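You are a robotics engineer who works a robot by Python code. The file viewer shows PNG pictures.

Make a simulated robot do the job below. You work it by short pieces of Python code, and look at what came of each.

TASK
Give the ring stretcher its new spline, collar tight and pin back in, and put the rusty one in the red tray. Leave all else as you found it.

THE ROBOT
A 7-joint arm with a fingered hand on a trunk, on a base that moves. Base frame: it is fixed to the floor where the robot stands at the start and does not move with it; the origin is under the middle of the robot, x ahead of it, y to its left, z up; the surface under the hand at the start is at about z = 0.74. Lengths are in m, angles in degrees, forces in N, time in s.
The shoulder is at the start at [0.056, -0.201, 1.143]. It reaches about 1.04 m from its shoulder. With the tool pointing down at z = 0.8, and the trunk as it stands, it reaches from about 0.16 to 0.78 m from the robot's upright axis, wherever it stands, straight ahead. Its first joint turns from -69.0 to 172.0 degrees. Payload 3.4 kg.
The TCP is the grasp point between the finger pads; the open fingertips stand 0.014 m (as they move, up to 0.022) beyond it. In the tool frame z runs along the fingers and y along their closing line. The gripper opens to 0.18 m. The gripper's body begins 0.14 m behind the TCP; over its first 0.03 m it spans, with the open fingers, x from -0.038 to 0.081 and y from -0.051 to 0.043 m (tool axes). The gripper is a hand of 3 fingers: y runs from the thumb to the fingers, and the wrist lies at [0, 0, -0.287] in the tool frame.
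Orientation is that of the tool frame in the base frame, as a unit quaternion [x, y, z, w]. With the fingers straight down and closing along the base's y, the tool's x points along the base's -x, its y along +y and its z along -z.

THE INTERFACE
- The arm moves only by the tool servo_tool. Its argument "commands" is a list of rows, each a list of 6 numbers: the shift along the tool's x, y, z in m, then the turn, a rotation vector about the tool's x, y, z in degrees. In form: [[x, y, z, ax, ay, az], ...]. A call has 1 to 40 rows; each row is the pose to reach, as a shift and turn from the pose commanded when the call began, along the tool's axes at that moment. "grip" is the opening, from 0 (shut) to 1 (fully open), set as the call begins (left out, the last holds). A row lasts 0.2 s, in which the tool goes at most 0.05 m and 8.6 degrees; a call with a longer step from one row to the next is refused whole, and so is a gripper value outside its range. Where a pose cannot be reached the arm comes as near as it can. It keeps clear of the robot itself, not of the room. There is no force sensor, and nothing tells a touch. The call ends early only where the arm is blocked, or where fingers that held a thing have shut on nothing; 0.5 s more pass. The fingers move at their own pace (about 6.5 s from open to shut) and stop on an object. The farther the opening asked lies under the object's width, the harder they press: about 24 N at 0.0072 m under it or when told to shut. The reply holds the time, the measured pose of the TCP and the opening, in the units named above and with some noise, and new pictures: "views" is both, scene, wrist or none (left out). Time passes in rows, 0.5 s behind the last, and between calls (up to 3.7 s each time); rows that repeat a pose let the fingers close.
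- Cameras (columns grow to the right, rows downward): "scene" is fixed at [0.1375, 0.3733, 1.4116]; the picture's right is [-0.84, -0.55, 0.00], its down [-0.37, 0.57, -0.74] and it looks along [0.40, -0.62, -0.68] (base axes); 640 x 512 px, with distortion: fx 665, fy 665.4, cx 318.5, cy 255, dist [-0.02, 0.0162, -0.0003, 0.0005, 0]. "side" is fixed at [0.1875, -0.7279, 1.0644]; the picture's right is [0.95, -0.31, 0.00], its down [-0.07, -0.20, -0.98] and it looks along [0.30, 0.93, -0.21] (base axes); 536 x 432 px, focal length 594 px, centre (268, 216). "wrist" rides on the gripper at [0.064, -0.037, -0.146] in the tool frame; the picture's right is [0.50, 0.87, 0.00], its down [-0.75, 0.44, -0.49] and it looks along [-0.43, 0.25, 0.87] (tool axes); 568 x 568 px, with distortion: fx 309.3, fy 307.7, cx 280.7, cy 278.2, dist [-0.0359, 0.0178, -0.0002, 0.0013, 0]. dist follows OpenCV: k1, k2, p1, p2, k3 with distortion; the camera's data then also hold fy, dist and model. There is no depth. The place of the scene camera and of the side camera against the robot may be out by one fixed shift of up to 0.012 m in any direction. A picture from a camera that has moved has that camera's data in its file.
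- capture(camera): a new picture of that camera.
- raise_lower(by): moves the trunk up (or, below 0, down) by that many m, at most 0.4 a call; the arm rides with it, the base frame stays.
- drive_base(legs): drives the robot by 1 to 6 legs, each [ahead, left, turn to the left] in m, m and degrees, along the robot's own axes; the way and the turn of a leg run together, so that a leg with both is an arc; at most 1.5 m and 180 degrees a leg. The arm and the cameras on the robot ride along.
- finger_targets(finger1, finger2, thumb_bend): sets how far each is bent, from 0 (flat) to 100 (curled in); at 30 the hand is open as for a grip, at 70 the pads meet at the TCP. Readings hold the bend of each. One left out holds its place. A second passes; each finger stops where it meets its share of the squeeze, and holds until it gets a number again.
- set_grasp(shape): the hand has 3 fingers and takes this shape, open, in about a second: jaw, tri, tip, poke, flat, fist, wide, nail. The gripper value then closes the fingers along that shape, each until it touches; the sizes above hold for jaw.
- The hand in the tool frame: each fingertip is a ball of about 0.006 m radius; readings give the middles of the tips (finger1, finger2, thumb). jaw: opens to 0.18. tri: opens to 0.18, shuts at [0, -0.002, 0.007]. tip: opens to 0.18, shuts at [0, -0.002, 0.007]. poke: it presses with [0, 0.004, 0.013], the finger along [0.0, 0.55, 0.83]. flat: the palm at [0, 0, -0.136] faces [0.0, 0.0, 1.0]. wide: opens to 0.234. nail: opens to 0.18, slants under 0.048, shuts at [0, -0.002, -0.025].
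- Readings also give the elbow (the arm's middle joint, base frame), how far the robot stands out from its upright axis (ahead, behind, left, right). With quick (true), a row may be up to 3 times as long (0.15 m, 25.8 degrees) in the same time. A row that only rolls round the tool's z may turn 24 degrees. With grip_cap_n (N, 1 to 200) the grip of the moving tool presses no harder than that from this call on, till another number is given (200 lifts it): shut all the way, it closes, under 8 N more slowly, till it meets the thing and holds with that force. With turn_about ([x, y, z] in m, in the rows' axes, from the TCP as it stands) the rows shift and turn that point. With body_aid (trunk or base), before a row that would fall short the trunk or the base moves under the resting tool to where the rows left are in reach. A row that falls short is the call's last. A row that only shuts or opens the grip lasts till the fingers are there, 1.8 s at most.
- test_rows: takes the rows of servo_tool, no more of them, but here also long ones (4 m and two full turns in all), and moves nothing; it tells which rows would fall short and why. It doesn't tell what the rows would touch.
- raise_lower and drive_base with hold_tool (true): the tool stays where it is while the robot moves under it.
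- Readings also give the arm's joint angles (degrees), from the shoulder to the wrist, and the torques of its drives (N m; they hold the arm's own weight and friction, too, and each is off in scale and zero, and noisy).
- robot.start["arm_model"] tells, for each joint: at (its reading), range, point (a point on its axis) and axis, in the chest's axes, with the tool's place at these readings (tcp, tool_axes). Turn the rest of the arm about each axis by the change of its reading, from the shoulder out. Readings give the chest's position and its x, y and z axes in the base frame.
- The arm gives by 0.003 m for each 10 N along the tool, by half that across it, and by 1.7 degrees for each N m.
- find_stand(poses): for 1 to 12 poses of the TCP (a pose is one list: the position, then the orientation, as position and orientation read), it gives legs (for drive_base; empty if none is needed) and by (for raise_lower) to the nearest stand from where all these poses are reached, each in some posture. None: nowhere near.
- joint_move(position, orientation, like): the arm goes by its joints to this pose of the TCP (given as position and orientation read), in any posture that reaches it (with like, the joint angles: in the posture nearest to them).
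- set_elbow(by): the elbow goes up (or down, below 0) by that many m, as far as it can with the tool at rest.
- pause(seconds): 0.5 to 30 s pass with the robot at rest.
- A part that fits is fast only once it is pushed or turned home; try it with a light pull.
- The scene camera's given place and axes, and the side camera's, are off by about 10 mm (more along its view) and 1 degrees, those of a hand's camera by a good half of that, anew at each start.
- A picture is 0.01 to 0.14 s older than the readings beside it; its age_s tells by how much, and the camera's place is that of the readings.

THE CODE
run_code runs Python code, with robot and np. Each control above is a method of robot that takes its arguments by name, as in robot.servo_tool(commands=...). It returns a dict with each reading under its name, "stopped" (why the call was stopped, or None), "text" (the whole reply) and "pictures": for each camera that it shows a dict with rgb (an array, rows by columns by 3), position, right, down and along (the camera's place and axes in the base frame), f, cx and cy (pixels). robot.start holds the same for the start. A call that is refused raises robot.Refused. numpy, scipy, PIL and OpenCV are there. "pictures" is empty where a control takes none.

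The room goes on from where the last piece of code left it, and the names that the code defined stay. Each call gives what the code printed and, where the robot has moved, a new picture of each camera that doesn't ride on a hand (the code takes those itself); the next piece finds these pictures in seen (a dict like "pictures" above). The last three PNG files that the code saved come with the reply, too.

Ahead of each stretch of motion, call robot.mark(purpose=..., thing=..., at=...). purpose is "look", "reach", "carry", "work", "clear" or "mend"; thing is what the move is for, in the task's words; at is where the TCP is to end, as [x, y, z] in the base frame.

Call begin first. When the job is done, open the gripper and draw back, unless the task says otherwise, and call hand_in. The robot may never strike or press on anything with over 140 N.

Request:
begin()

```text
The code runs in /workdir/runs/start0.
t: 0.0
position: [0.4881, -0.1892, 0.9823]
orientation: [0.0, 1.0, 0.0, 0.0]
grip_width: 0.1802
shape: jaw
bend: [30.0, 30.0, 30.0]
fingertips: [[0.0832, 0.0478, 0.0069], [-0.0826, 0.0482, 0.0072], [0.0, -0.0954, 0.007]]
joint angles: [88.9, 48.2, -59.1, 105.3, -89.1, 115.4, 145.8]
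joint torques: [21.2, 2.07, 8.85, -1.87, 0.83, -0.04, -0.03]
elbow: [0.3315, -0.4716, 1.1216]
trunk travel left (down, up): [-0.252, 0.291]
robot x, y, heading: [-0.0014, -0.0003, -0.1]
stands out: [0.599, 0.255, 0.238, 0.558]
chest position: [0.041, -0.0055, 1.1449]
chest axes: [[0.9921, 0.0006, -0.1253], [0.0, 1.0, 0.0044], [0.1253, -0.0044, 0.9921]]
at 0 s; pictures: scene, side
```

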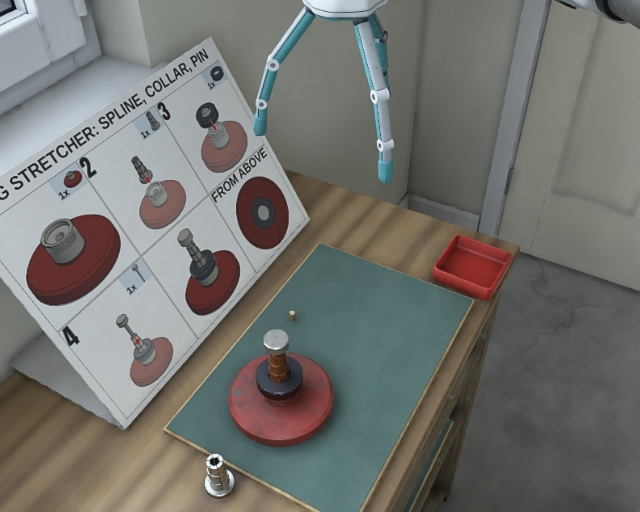

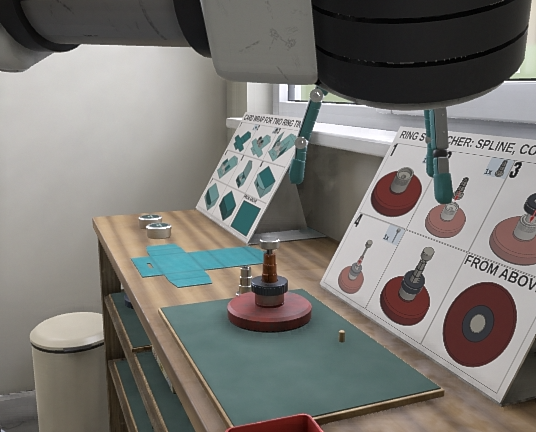

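```python
import cv2
from PIL import Image
print(robot.start.keys())
print(robot.start['arm_model'])
P={}
for c in ['scene','side','wrist']:
    r=robot.capture(camera=c)
    P[c]=r['pictures'][c]
    print({k:v for k,v in P[c].items() if k!='rgb'})
def crop(p,x0,y0,x1,y1,s,fn):
    im=Image.fromarray(p['rgb'] if isinstance(p,dict) else p).crop((x0,y0,x1,y1)).resize((int((x1-x0)*s),int((y1-y0)*s)),Image.BICUBIC); im.save(fn)
crop(P['scene'],0,20,330,440,3,'a.png')
crop(P['side'],300,110,536,420,4,'b.png')
crop(P['wrist'],0,0,568,568,2,'c.png')
```

```text
dict_keys(['stopped', 'text', 't', 'position', 'orientation', 'grip_width', 'shape', 'bend', 'fingertips', 'joint angles', 'joint torques', 'elbow', 'trunk travel left (down, up)', 'robot x, y, heading', 'stands out', 'chest position', 'chest axes', 'pictures', 'arm_model'])
{'at': [88.86, 48.17, -59.14, 105.34, -89.06, 115.42, 145.84], 'range': [[-66.0, 170.0], [-23.0, 147.0], [-147.0, 147.0], [2.0, 144.0], [-164.0, 164.0], [-115.0, 115.0], [-172.0, 172.0]], 'point': [[0.0157, -0.121, 0.0008], [0.0157, -0.1959, 0.0011], [0.0926, -0.282, 0.0002], [0.2929, -0.4643, 0.0142], [0.3701, -0.3972, 0.0733], [0.4241, -0.1785, 0.1829], [0.4311, -0.179, 0.1284]], 'axis': [[-0.0006, -1.0, 0.0044], [-0.0162, -0.0044, -0.9999], [0.6665, -0.7455, -0.0076], [-0.3685, -0.3382, 0.866], [0.4488, 0.7511, 0.4842], [-0.8201, 0.5614, -0.1108], [0.1281, -0.0086, -0.9917]], 'slides': [False, False, False, False, False, False, False], 'tcp': [0.4609, -0.181, -0.1019], 'tool_axes': [[-0.9918, -0.0001, -0.1281], [0.001, 1.0, -0.0085], [0.1281, -0.0086, -0.9917]]}
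{'position': array([0.1375, 0.3733, 1.4116]), 'right': array([-0.8377, -0.5462,  0.    ]), 'down': array([-0.3695,  0.5667, -0.7364]), 'along': array([ 0.4022, -0.6169, -0.6765]), 'f': 665.0, 'cx': 318.5, 'cy': 255.0, 'fy': 665.4, 'dist': array([-0.02  ,  0.0162, -0.0003,  0.0005,  0.    ]), 'model': 'radial', 'age_s': 0.136}
{'position': array([ 0.1875, -0.7279,  1.0644]), 'right': array([ 0.9516, -0.3074,  0.    ]), 'down': array([-0.0657, -0.2035, -0.9769]), 'along': array([ 0.3003,  0.9296, -0.2139]), 'f': 593.5, 'cx': 268.0, 'cy': 216.0, 'age_s': 0.114}
{'position': array([ 0.4253, -0.2255,  1.1281]), 'right': array([-0.5005,  0.8658,  0.0012]), 'down': array([0.7546, 0.4356, 0.4908]), 'along': array([ 0.4244,  0.2465, -0.8712]), 'f': 309.3, 'cx': 280.7, 'cy': 278.2, 'fy': 307.7, 'dist': array([-0.0359,  0.0178, -0.0002,  0.0013,  0.    ]), 'model': 'radial', 'age_s': 0.126}
at 0 s; pictures: a.png, b.png, c.png
```

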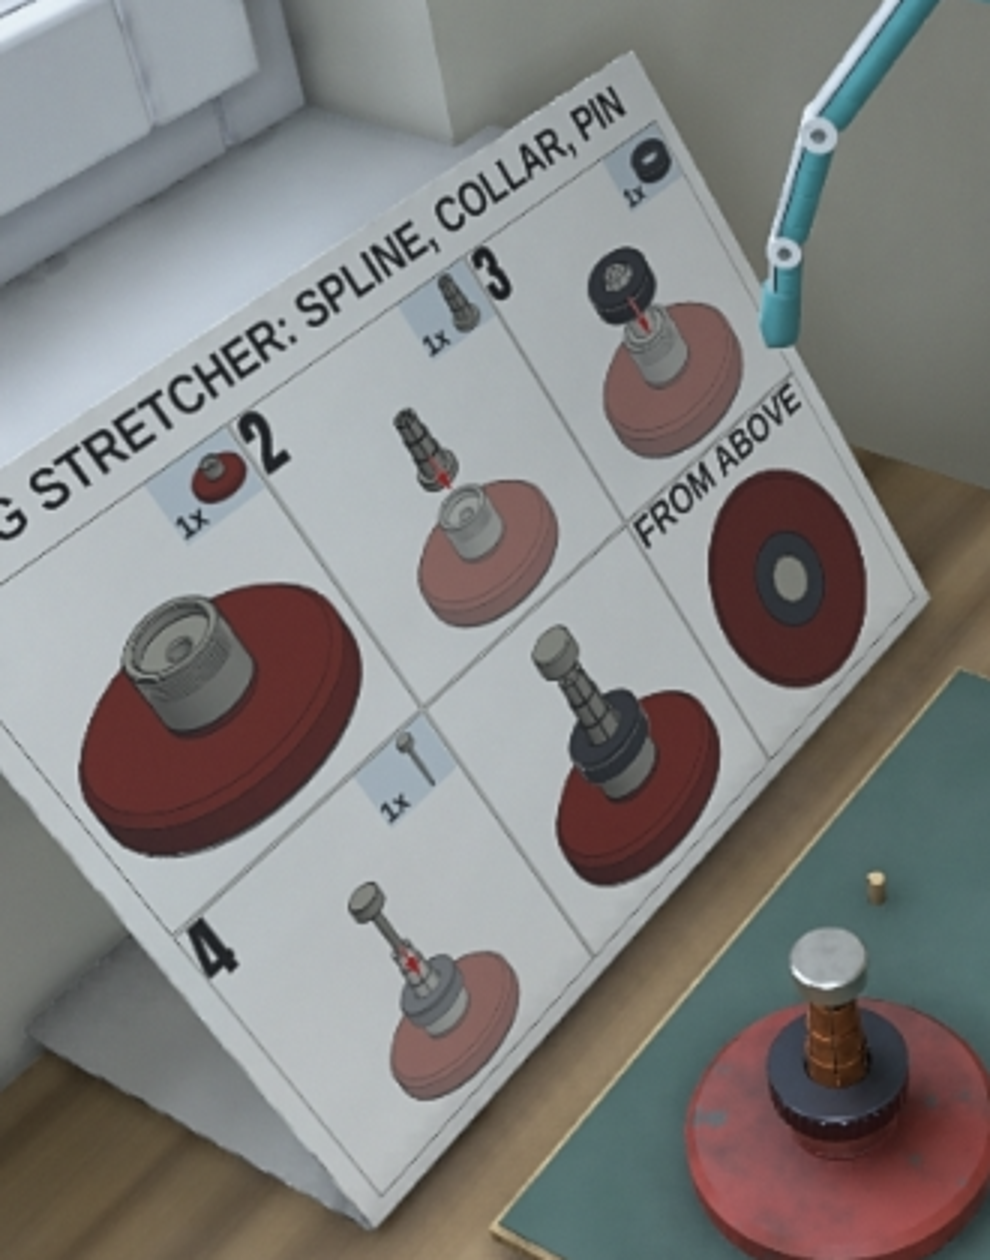

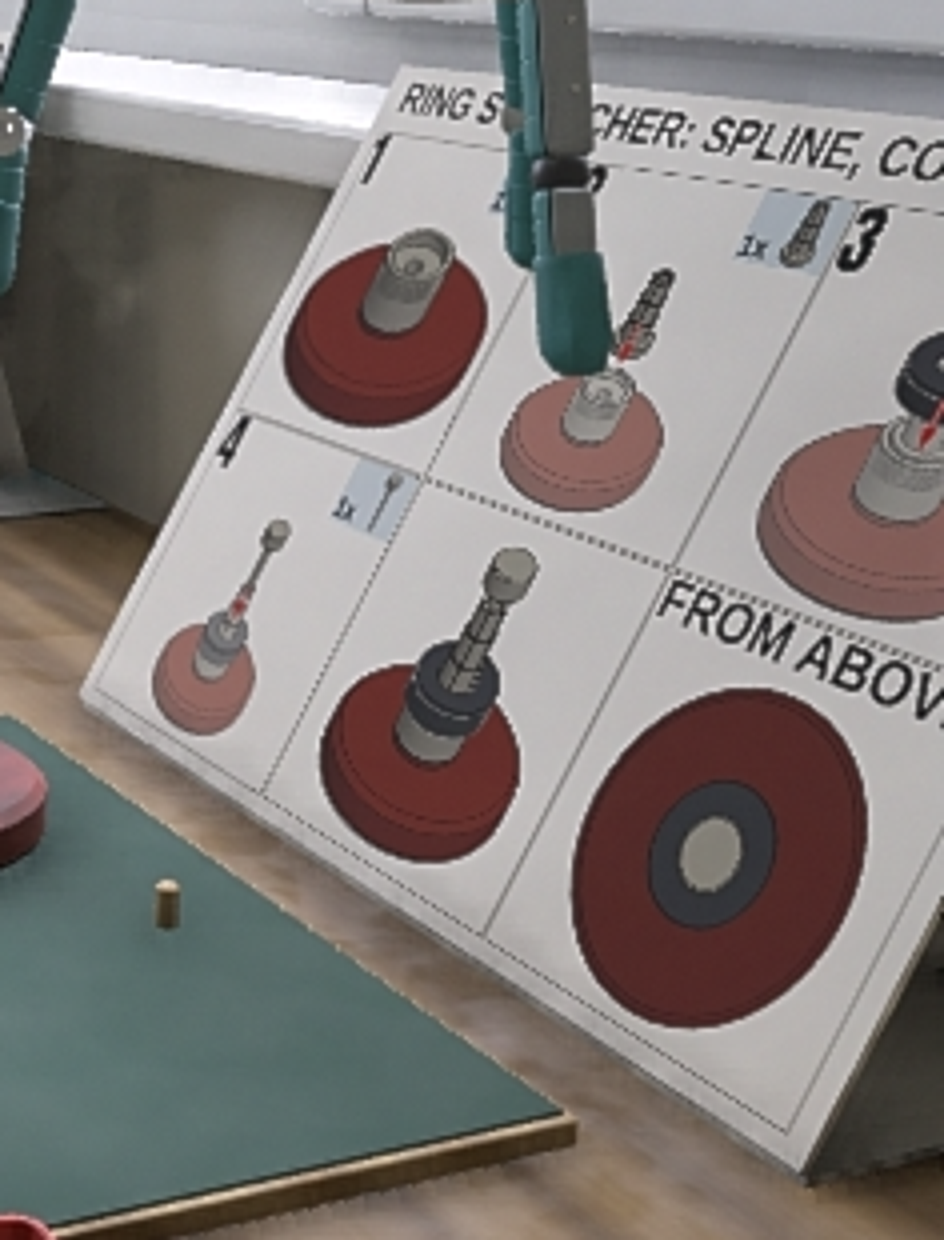

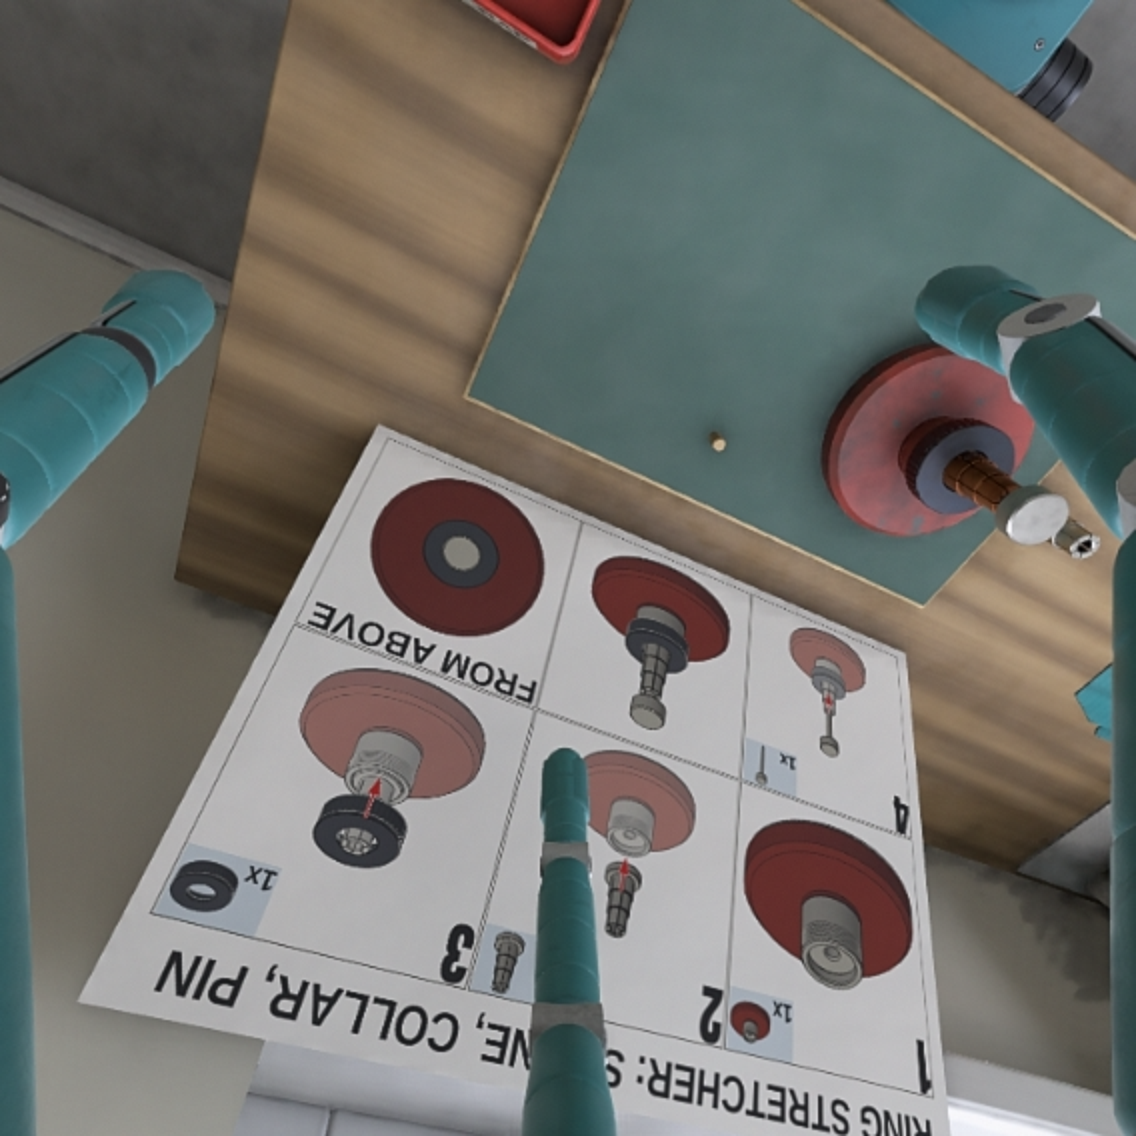

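```python
def avg(c,n=6):
    ims=[]
    for i in range(n):
        r=robot.capture(camera=c); p=r['pictures'][c]; ims.append(p['rgb'].astype(float))
    p=dict(p); p['rgb']=np.clip(np.mean(ims,0)+.5,0,255).astype(np.uint8); return p,r
for c in P:
    P[c],r=avg(c)
print(r['text'])
P0=dict(P)
crop(P['scene'],190,290,350,510,6,'a.png')
crop(P['side'],210,220,360,350,8,'b.png')
crop(P['wrist'],340,150,568,310,6,'c.png')
```

```text
taken
at 0 s; pictures: a.png, b.png, c.png
```

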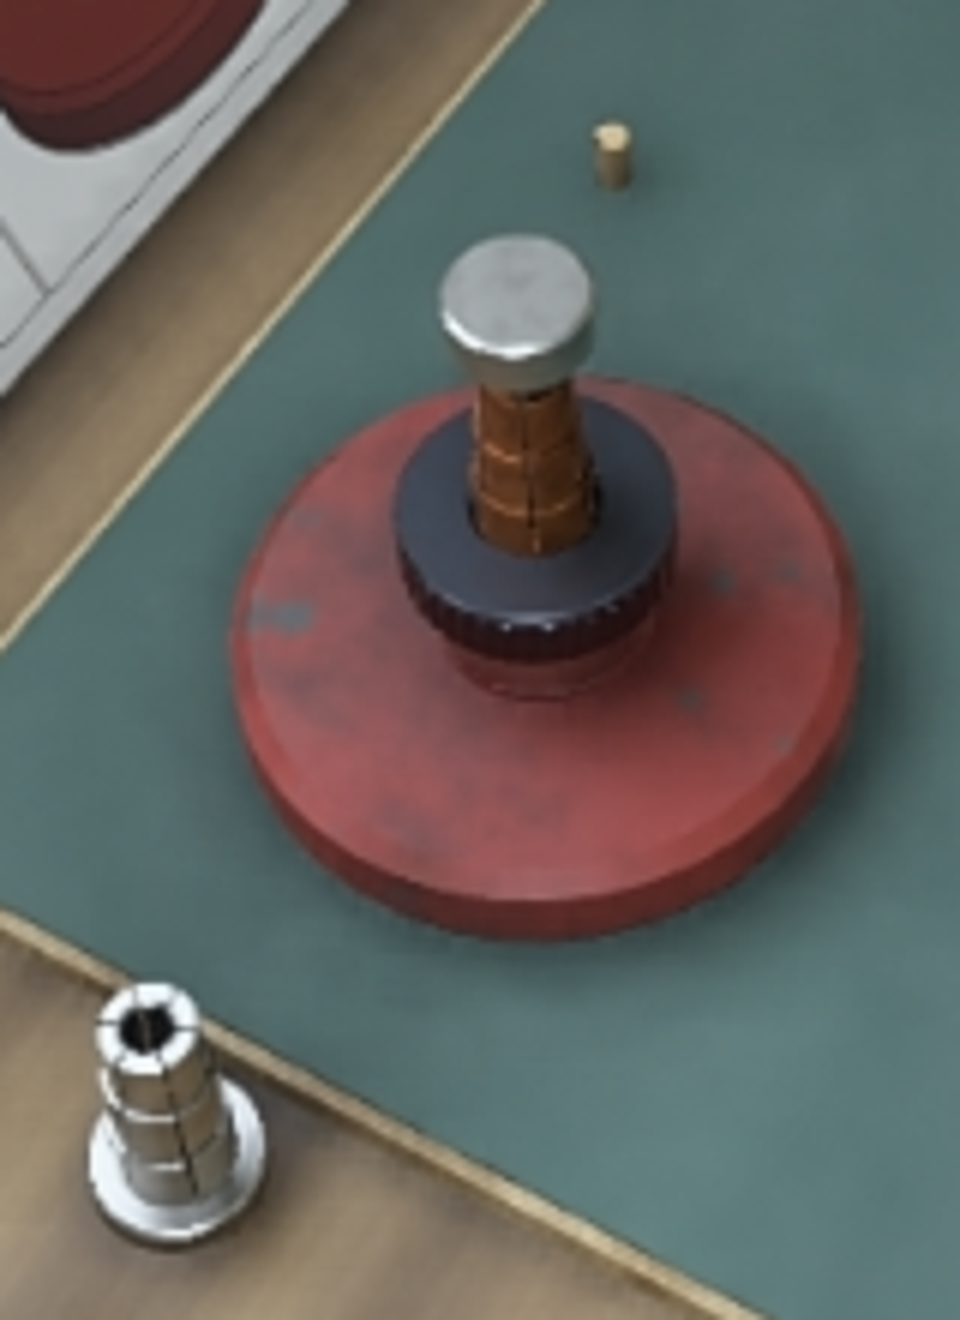

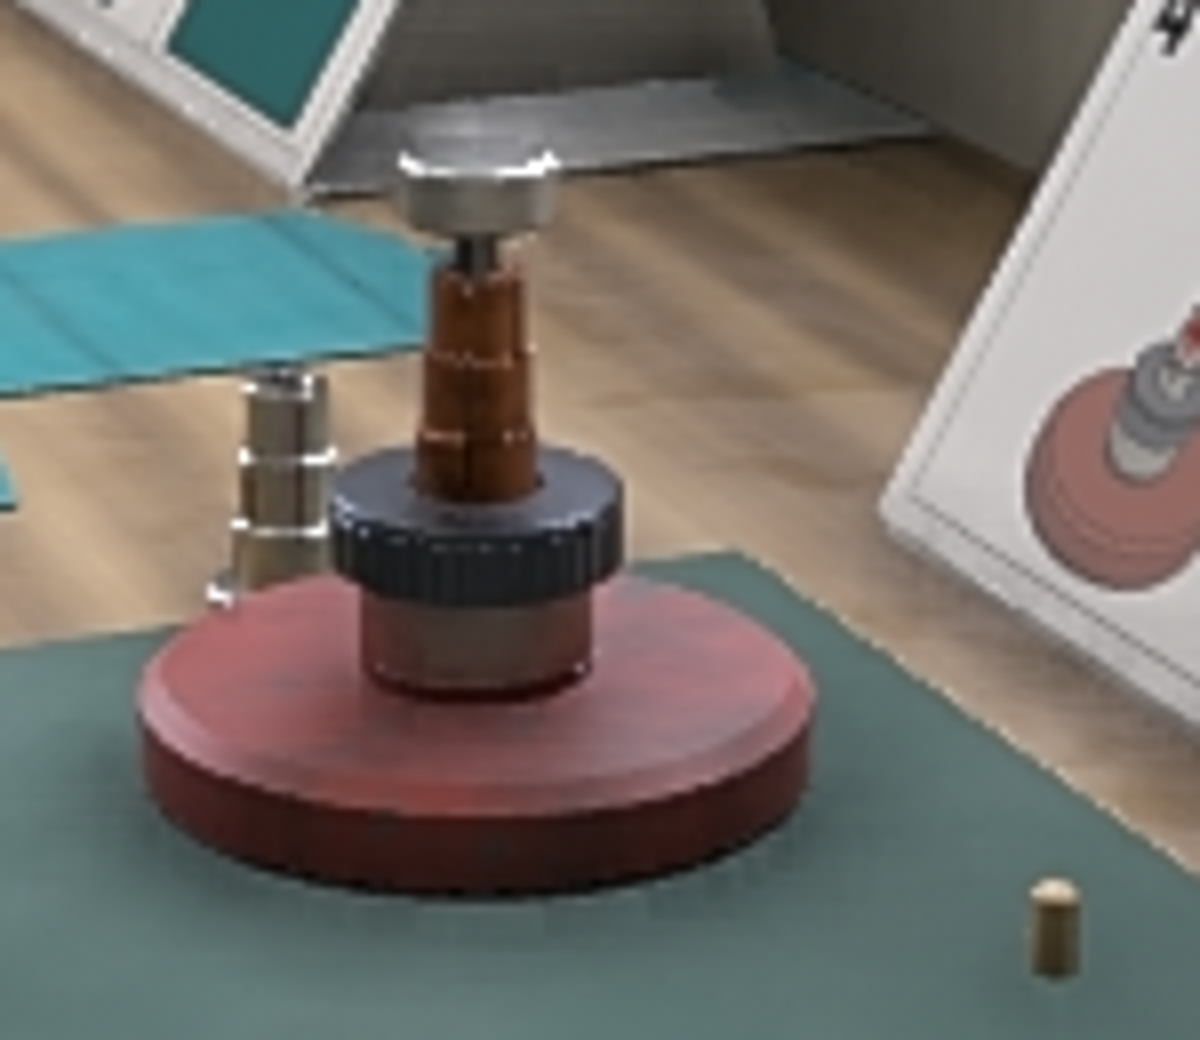

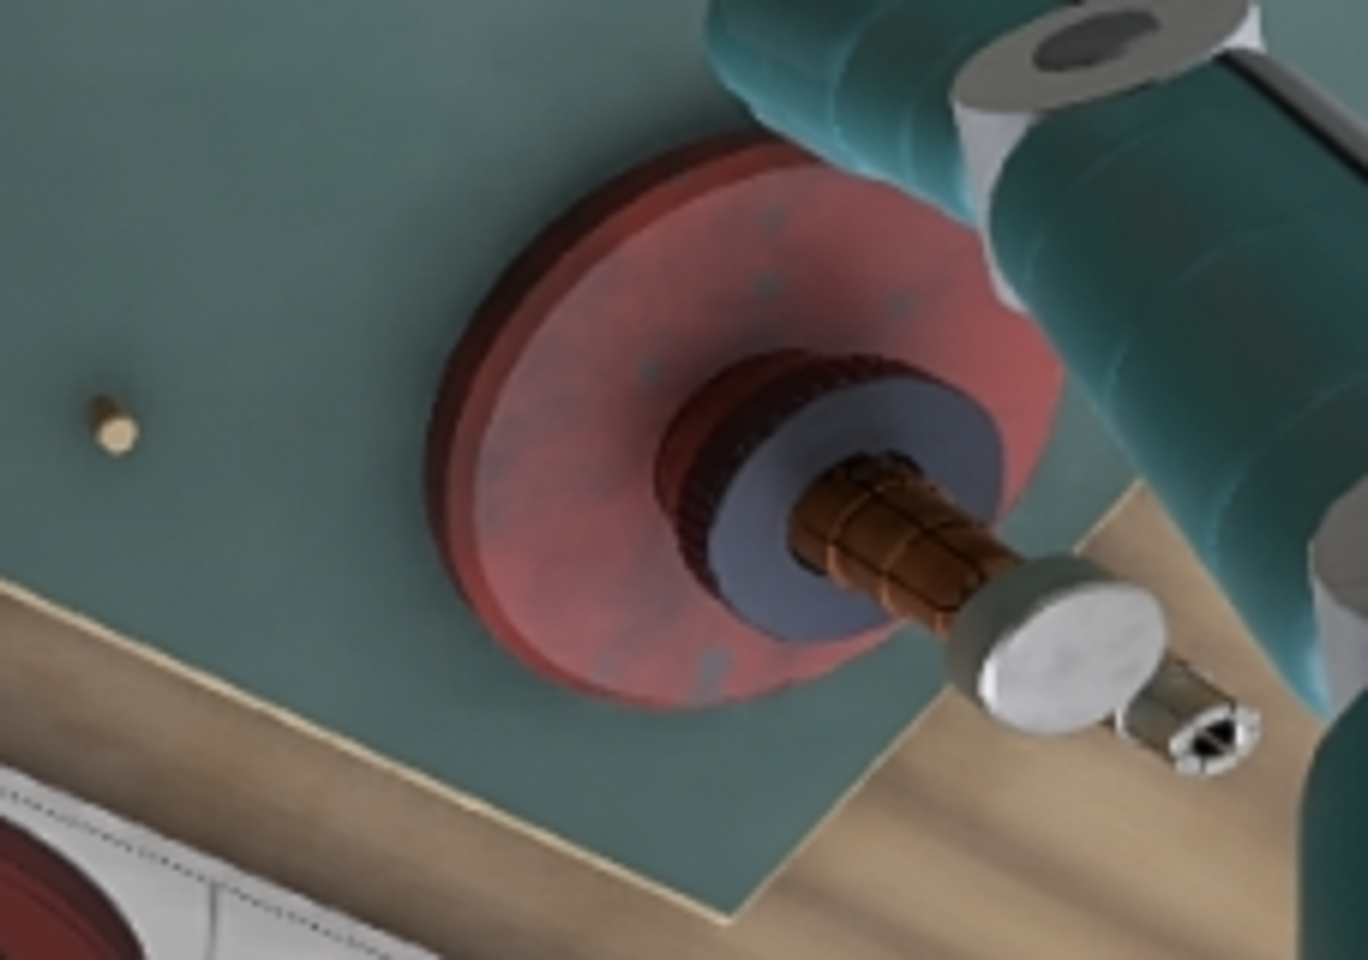

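```python
from PIL import ImageDraw
def tiles(p,pts,fn,h=14,s=10,cols=4,marks=None):
    n=len(pts); rows=(n+cols-1)//cols; W=2*h*s
    out=Image.new('RGB',(cols*(W+6),rows*(W+6)),'white')
    src=Image.fromarray(p['rgb'])
    for i,(u,v) in enumerate(pts):
        u0,v0=int(round(u))-h,int(round(v))-h
        t=src.crop((u0,v0,u0+2*h,v0+2*h)).resize((W,W),Image.BICUBIC); d=ImageDraw.Draw(t)
        x,y=(u-u0)*s,(v-v0)*s
        for a,b,c,e in [(x-14,y,x-4,y),(x+4,y,x+14,y),(x,y-14,x,y-4),(x,y+4,x,y+14)]: d.line((a,b,c,e),fill='yellow')
        d.text((2,2),f'{i}: {u:.1f},{v:.1f}',fill='yellow')
        out.paste(t,((i%cols)*(W+6),(i//cols)*(W+6)))
    out.save(fn)
# continuous (edge based) pixel coords
sc=[(276.2,339.2),(292,312.5),(214.8,461.3),(164,430),(320,243),(474,298),(211,37),(310,219),(125,429),(260,130),(385,176),(520,247)]
sd=[(269.75,239.4),(341.6,331.3),(245.9,267.6),(302,289),(444,389),(160,308),(400,127),(320,285),(502,403),(297,177),(443,195),(430,170)]
wr=[(518.7,259.5),(359.5,222.2),(542.7,273),(461,304),(233,199),(39,500),(190,212),(453,327),(80,155),(482,152),(282,386),(88,289)]
tiles(P['scene'],sc,'a.png');tiles(P['side'],sd,'b.png');tiles(P['wrist'],wr,'c.png')
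```

```text
at 0 s; pictures: a.png, b.png, c.png
```

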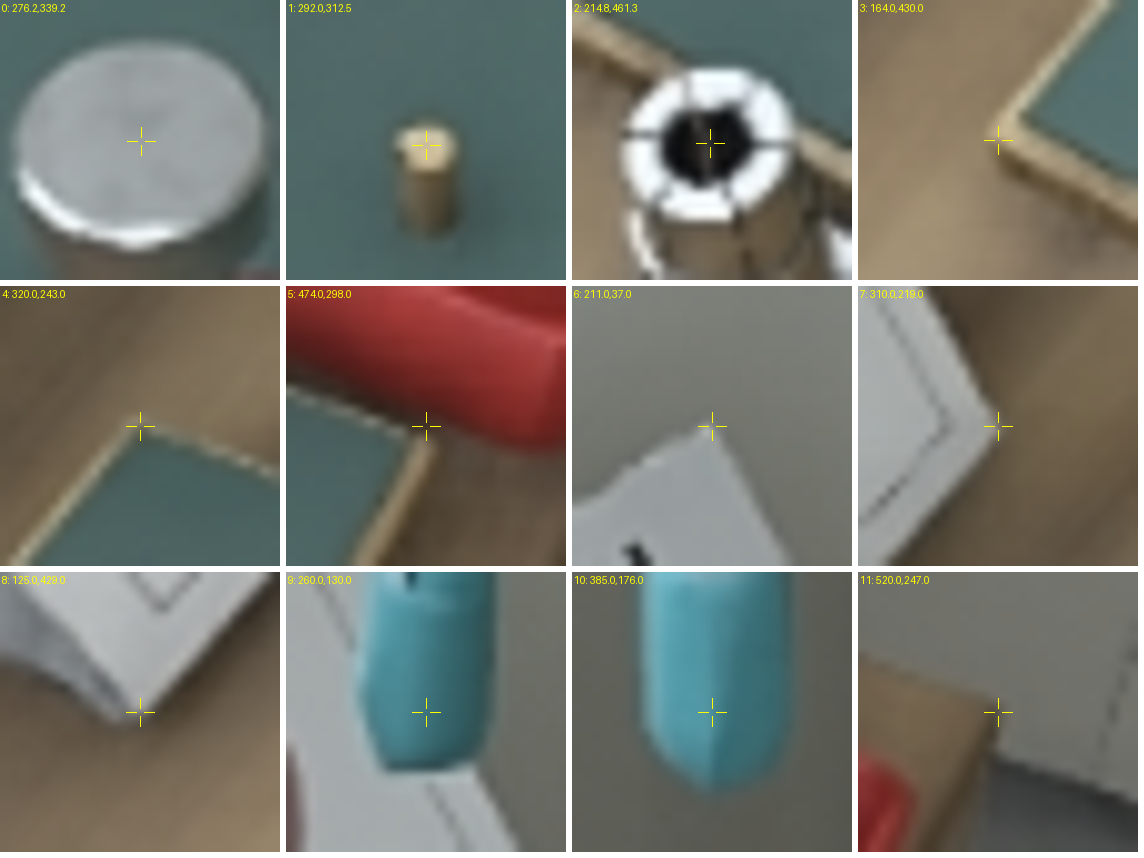

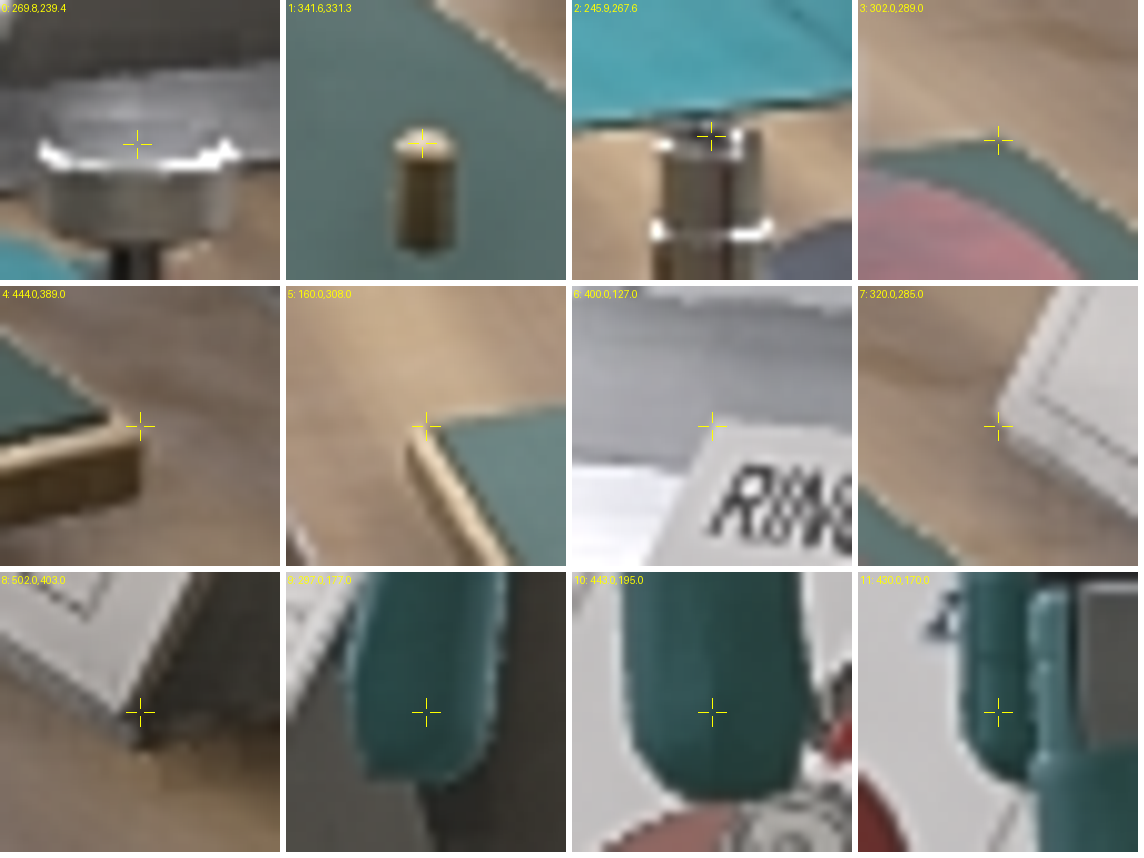

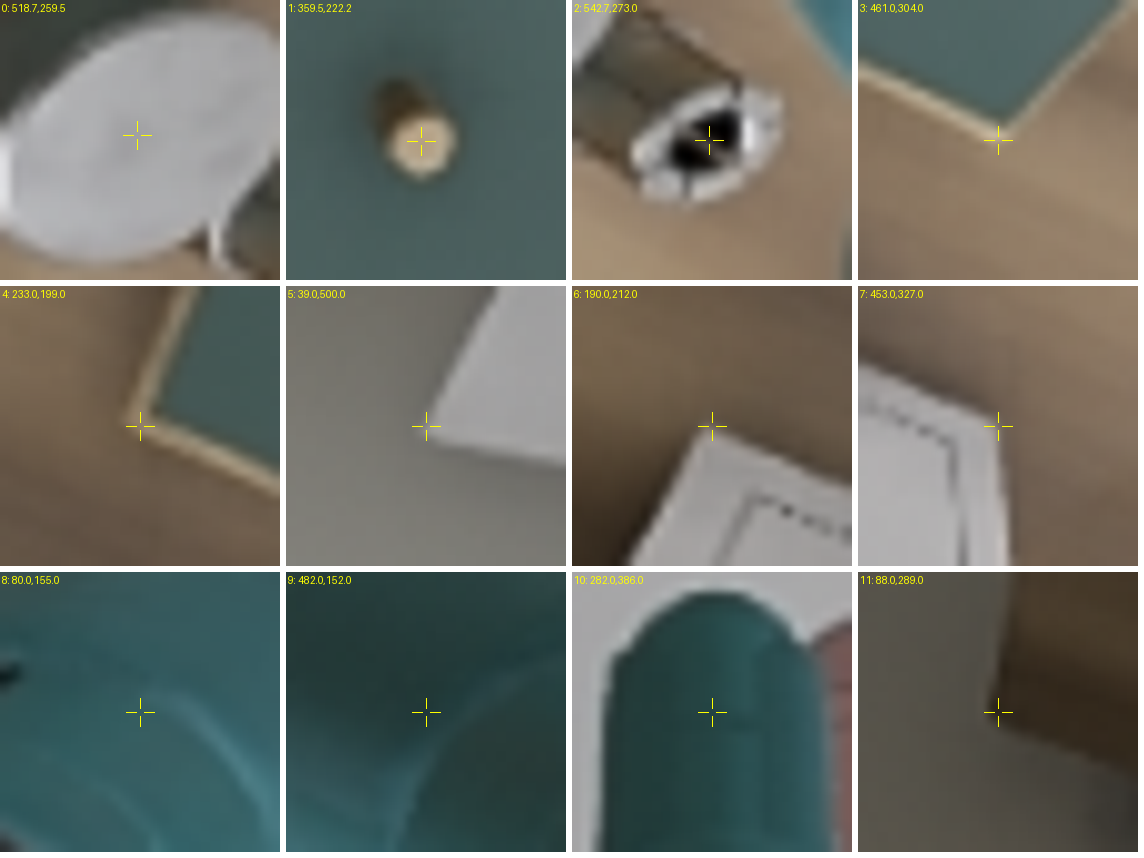

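```python
from scipy.spatial.transform import Rotation as Rot
from scipy.optimize import least_squares
def camR(p): 
    R=np.array([p['right'],p['down'],p['along']],float); U,_,V=np.linalg.svd(R); return U@V
def proj(p,X,d=np.zeros(6)):
    # d: offset in camera frame (3 shift, 3 rotvec); returns edge based px
    X=np.atleast_2d(X); R=camR(p)
    c=(X-p['position'])@R.T-d[:3]
    c=c@Rot.from_rotvec(d[3:]).as_matrix()
    x,y=c[:,0]/c[:,2],c[:,1]/c[:,2]
    k=p.get('dist',np.zeros(5)); r2=x*x+y*y; rad=1+k[0]*r2+k[1]*r2*r2
    xd=x*rad+2*k[2]*x*y+k[3]*(r2+2*x*x); yd=y*rad+k[2]*(r2+2*y*y)+2*k[3]*x*y
    o=0.5 if 'dist' in p else 0.0
    return np.c_[p['f']*xd+p['cx']+o,p.get('fy',p['f'])*yd+p['cy']+o]
def ray(p,uv,d=np.zeros(6)):
    o=0.5 if 'dist' in p else 0.0
    K=np.array([[p['f'],0,p['cx']+o],[0,p.get('fy',p['f']),p['cy']+o],[0,0,1.]])
    n=cv2.undistortPoints(np.array([[uv]],float),K,np.array(p.get('dist',np.zeros(5)),float))[0,0]
    v=Rot.from_rotvec(d[3:]).as_matrix()@np.r_[n,1]; R=camR(p)
    v=R.T@v
    return p['position']+R.T@d[:3], v/np.linalg.norm(v)
def onz(p,uv,z,d):
    o,v=ray(p,uv,d); return o+v*(z-o[2])/v[2]
def tri(rays):
    A=np.zeros((3,3));b=np.zeros(3)
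    for o,v in rays:
        M=np.eye(3)-np.outer(v,v);A+=M;b+=M@o
    return np.linalg.solve(A,b)
OBS=[] # (name, cam, pic, uv, sigma)
def add(name,s=0.4,**k):
    for c,uv in k.items(): OBS.append((name,c,P0[c],np.array(uv,float),s))
add('pin0',scene=(276.1,339.4),side=(269.8,239.4),wrist=(518.7,259.8))
add('peg',scene=(292,312.7),side=(341.8,331.4),wrist=(359.5,222.4))
add('new0',scene=(214.6,461.4),side=(245.8,267.6),wrist=(542.4,273.2))
add('matA',scene=(165.9,428.0),side=(302.2,288.8),wrist=(461.2,302.8))
add('matB',scene=(320.3,243.5),side=(441.5,387.5),wrist=(233.8,197.8))
add('cBR',scene=(305.2,219.2),side=(497.5,393.5),wrist=(194.3,218.8))
add('cBL',scene=(127.3,418.8),side=(324,282),wrist=(448.4,328.8))
add('cTR',scene=(211,36.7),wrist=(38.7,500.7))
st=robot.start
def tips(r):
    return np.array(r['position'])+Rot.from_quat(r['orientation']).apply(np.array(r['fingertips']))
T=tips(st); print(T)
KN=[('scene',P0['scene'],T[0],(385.3,177),1.2),('scene',P0['scene'],T[1],(260.3,130),1.2),('side',P0['side'],T[0],(296.8,178),1.2),('side',P0['side'],T[2],(443.5,196),1.2),('side',P0['side'],T[1],(432.5,171),1.5)]
for c in P0: print(c,proj(P0[c],T))
CI={'scene':0,'side':1,'wrist':2}
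def BA(verbose=True):
    global D,X
    names=sorted({o[0] for o in OBS})
    X0=[tri([ray(o[2],o[3]) for o in OBS if o[0]==n]) for n in names]
    sg=np.r_[[.007,.007,.012],np.radians([.7]*3),[.007,.007,.012],np.radians([.7]*3),[.004,.004,.006],np.radians([.4]*3)]
    def f(x):
        d=x[:18].reshape(3,6);Xs=dict(zip(names,x[18:].reshape(-1,3)))
        res=[x[:18]/sg]
        for n,c,p,uv,s in OBS: res.append((proj(p,Xs[n],d[CI[c]])[0]-uv)/s)
        for c,p,Xk,uv,s in KN: res.append((proj(p,Xk,d[CI[c]])[0]-uv)/s)
        return np.concatenate(res)
    s=least_squares(f,np.r_[np.zeros(18),np.ravel(X0)],x_scale=0.01)
    cov=np.linalg.inv(s.jac.T@s.jac); sd_=np.sqrt(np.diag(cov))
    D={c:s.x[6*i:6*i+6] for c,i in CI.items()}; X=dict(zip(names,s.x[18:].reshape(-1,3)))
    if verbose:
        print('cost',2*s.cost,len(s.fun)-len(s.x))
        for c in D: print(c,np.round(D[c][:3]*1000,1),np.round(np.degrees(D[c][3:]),2))
        for i,n in enumerate(names): print(n,np.round(X[n],4),np.round(sd_[18+3*i:21+3*i]*1000,1))
        rr=s.fun[18:].reshape(-1,2)
        for o,e in zip(OBS+KN,rr):
            if np.abs(e).max()>1.8: print('  res',o[0],o[1] if isinstance(o[1],str) else '',np.round(e,1))
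BA()
```

```text
[[ 0.4049 -0.1414  0.9754]
 [ 0.5707 -0.141   0.9751]
 [ 0.4881 -0.2846  0.9753]]
scene [[371.73737557 191.51836248]
 [249.76787924 145.57310694]
 [370.81040238 112.51141277]]
side [[293.06541304 171.96322345]
 [428.86371878 165.88721762]
 [438.48872092 189.89264462]]
wrist [[455.97769104 166.06184041]
 [281.53802076 380.12726492]
 [107.55907303 167.21954261]]
cost 15.81494882501914 32
scene [-5.1  6.6 10.3] [-0.63 -0.62 -0.17]
side [-2.5 -4.2 -1.1] [ 0.17 -0.21  0.15]
wrist [-0.9  1.3 11.8] [-0.07  0.06  0.15]
cBL [0.5608 0.1454 0.7516] [2.  2.7 2.5]
cBR [ 0.5903 -0.2538  0.7518] [1.5 1.8 2. ]
cTR [ 0.7359 -0.2509  1.0059] [2.3 2.  1.7]
matA [0.5168 0.1291 0.7496] [1.9 2.6 2.4]
matB [ 0.5427 -0.2226  0.7505] [1.4 1.7 1.9]
new0 [0.4259 0.1455 0.7897] [1.8 2.7 2.2]
peg [ 0.4905 -0.0795  0.7646] [1.3 1.7 1.8]
pin0 [0.4289 0.0306 0.8639] [1.3 2.  1.5]
at 0 s; pictures: none, as the robot has not moved
```

```python
def circ(c,r,z,n=72):
    a=np.linspace(0,2*np.pi,n+1); return np.c_[c[0]+r*np.cos(a),c[1]+r*np.sin(a),np.full(n+1,z)]
def over(p,cam,box,s,curves,fn=None,d=None):
    x0,y0,x1,y1=box
    im=Image.fromarray(p['rgb']).crop(box).resize((int((x1-x0)*s),int((y1-y0)*s)),Image.BICUBIC); dr=ImageDraw.Draw(im)
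    for cv in curves:
        uv=(proj(p,cv,D[cam] if d is None else d)-[x0,y0])*s
        for u,v in uv: dr.ellipse((u-1,v-1,u+1,v+1),fill='yellow')
    if fn: im.save(fn)
    return im
def zon(p,cam,uv,c):
    o,v=ray(p,uv,D[cam]); t=((np.array(c[:2])-o[:2])@v[:2])/(v[:2]@v[:2]); q=o+v*t; return q[2],np.linalg.norm(q[:2]-c[:2])
S=X['pin0'][:2].copy(); N=X['new0'][:2].copy()
for n,(u,v) in dict(headtop=(402,155),headbot=(404,215),sptop=(432,270),st1=(424,352),st2=(416,428),coltop=(330,490),colbot=(332,560),neckbot=(361,668),basetop=(138,700),basebot=(142,775)).items():
    print(n,np.round(zon(P0['side'],'side',(210+u/8,220+v/8),S),4))
for n,(u,v) in dict(top=(246,381),st1=(240,452),st2=(232,524),fl=(207,592)).items():
    print(n,np.round(zon(P0['side'],'side',(210+u/8,220+v/8),N),4))
cs=[circ(S,.013,.864),circ(S,.013,.853),circ(S,.026,.804),circ(S,.026,.791),circ(S,.06,.750),circ(S,.06,.764),circ(N,.008,.7897),circ(N,.016,.746),circ(N,.016,.742)]
over(P0['scene'],'scene',(190,310,350,510),6,cs,'a.png');over(P0['side'],'side',(210,220,360,350),8,cs,'b.png');over(P0['wrist'],'wrist',(390,150,568,310),6,cs,'c.png')
for uv in [(456,236),(512,252),(490,293),(433,270)]: print(onz(P0['scene'],uv,.765,D['scene']))
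print(onz(P0['scene'],(473,299.2),.75,D['scene']),onz(P0['side'],(161,308),.75,D['side']))
```

```text
headtop [0.8639 0.0129]
headbot [0.8532 0.0126]
sptop [0.8432 0.0078]
st1 [0.8284 0.0092]
st2 [0.8146 0.0107]
coltop [0.8035 0.0259]
colbot [0.7905 0.0257]
neckbot [0.7703 0.0207]
basetop [0.766  0.0602]
basebot [0.7519 0.0597]
top [0.7898 0.0078]
st1 [0.7751 0.0092]
st2 [0.7601 0.011 ]
fl [0.7459 0.0162]
[ 0.37916477 -0.32957498  0.765     ]
[ 0.29914484 -0.34180491  0.765     ]
[ 0.29337454 -0.25088787  0.765     ]
[ 0.37536529 -0.24856261  0.765     ]
[ 0.31130629 -0.24254243  0.75      ] [0.28627079 0.11409409 0.75      ]
at 0 s; pictures: a.png, b.png, c.png
```

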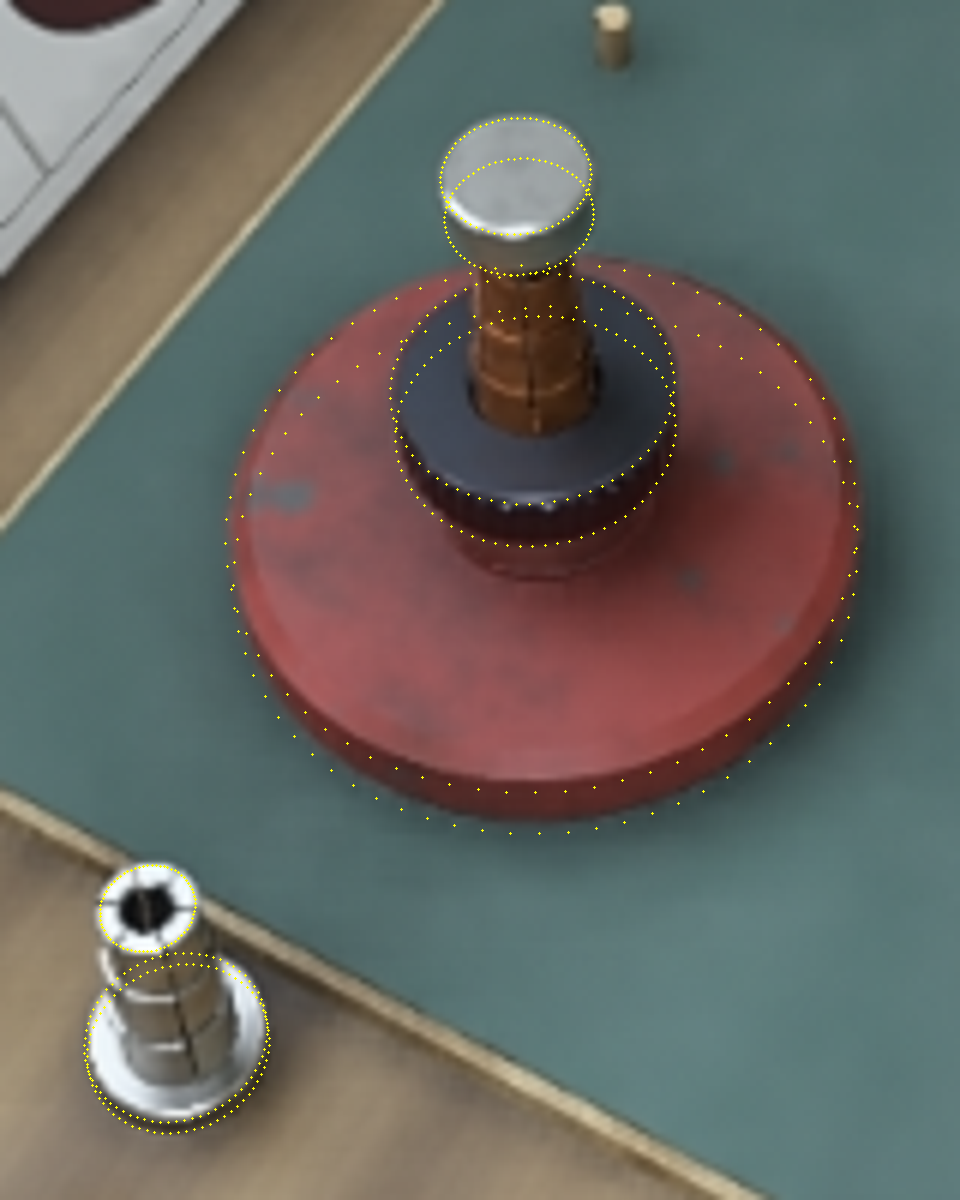

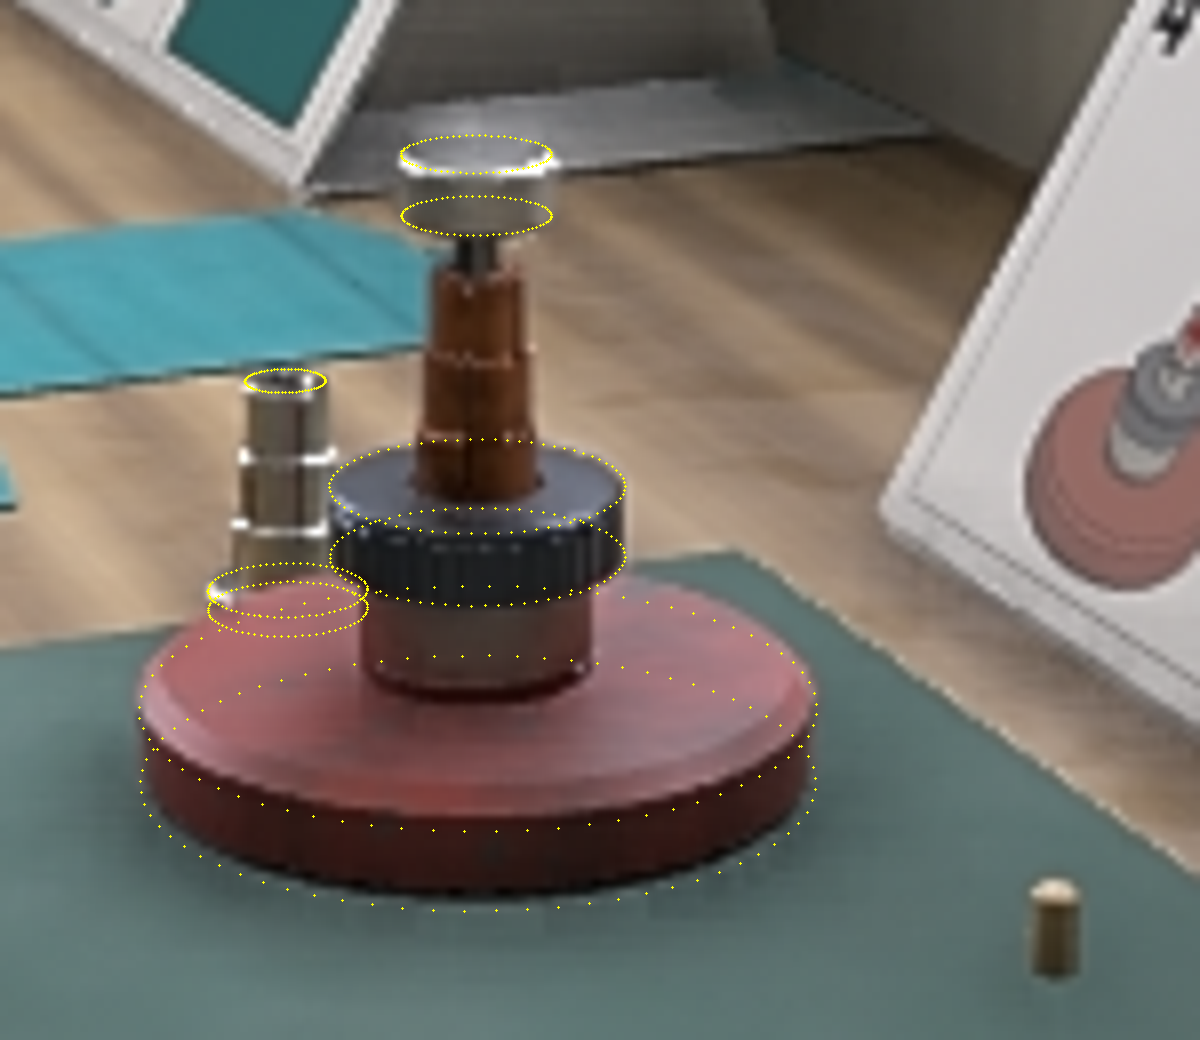

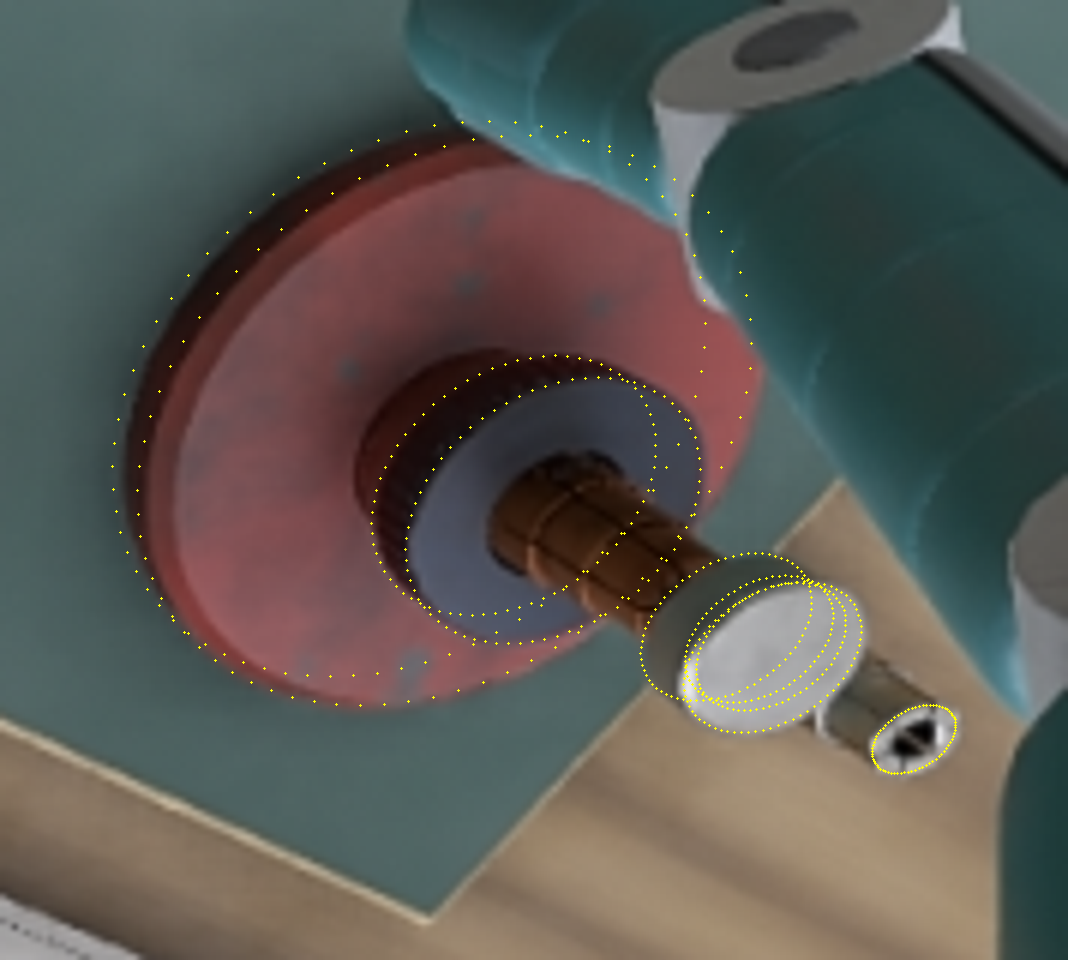

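```python
R0=Rot.from_quat([0,1,0,0])
def ori(yaw,tilt=(0,0)): # yaw: CCW from above; tilt: rotvec about base x,y (deg)
    return Rot.from_rotvec(np.radians([tilt[0],tilt[1],0]))*Rot.from_euler('z',yaw,degrees=True)*R0
CMD=np.array([0.4881,-0.1892,0.9823,0.,0.,0.])  # x y z yaw tiltx tilty
def torows(W):
    Rc=ori(CMD[3],CMD[4:]); rows=[]
    for w in W:
        sh=Rc.inv().apply(w[:3]-CMD[:3])
        if np.allclose(w[4:],CMD[4:]): rv=np.array([0,0,-(w[3]-CMD[3])])
        else: rv=np.degrees((Rc.inv()*ori(w[3],w[4:])).as_rotvec())
        rows.append([float(a) for a in np.r_[sh,rv]])
    return rows
def full(w,prev=None):
    prev=CMD if prev is None else prev
    return np.r_[w,prev[len(w):]].astype(float)
def show(r):
    for k in ['t','stopped','position','grip_width','bend','fingertips','joint angles','joint torques']: print(k,r.get(k),end='; ')
    print('\n cmd',np.round(CMD,4),'rot err',np.round(np.degrees((Rot.from_quat(r['orientation'])*ori(CMD[3],CMD[4:]).inv()).as_rotvec()),2))
print(r.keys())
for W in [[(.429,.031,.90,0),(.429,.031,.81,0)],[(.429,.031,.90,30),(.429,.031,.97,30),(.426,.1455,.95,30),(.426,.1455,.78,30)],[(.336,-.292,.93,0),(.336,-.292,.79,0)],[(.429,.031,.81,0)]+[(.429,.031,.81,a) for a in range(20,361,20)]]:
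    print(robot.test_rows(commands=torows([full(w) for w in W]))['text']);print()
print(robot.find_stand(poses=[list(p)+list(ori(30).as_quat()) for p in [(.429,.031,.97),(.429,.031,.80),(.426,.1455,.95),(.426,.1455,.78),(.336,-.292,.93),(.336,-.292,.79)]])['text'])
```

```text
dict_keys(['stopped', 'text', 'taken', 'pictures'])
every row is in reach
fingertips at the last pose, as now bent (base frame): [[0.346, 0.079, 0.804], [0.512, 0.079, 0.804], [0.429, -0.065, 0.804]]

every row is in reach
fingertips at the last pose, as now bent (base frame): [[0.33, 0.146, 0.774], [0.473, 0.229, 0.774], [0.474, 0.063, 0.774]]

every row is in reach
fingertips at the last pose, as now bent (base frame): [[0.253, -0.244, 0.784], [0.419, -0.244, 0.784], [0.336, -0.388, 0.784]]

would fall short: row 19 (row 19: joint 7 at its end (1 is at the shoulder); short by 0.0 m and 14.0 degrees; another posture of the arm reaches the last pose; with body_aid the robot looks for a place from which the rows are in reach)
fingertips at the last pose, as now bent (base frame): [[0.346, 0.079, 0.804], [0.512, 0.079, 0.804], [0.429, -0.065, 0.804]]

legs: []
by: 0.0
at 0 s; pictures: scene, side
```

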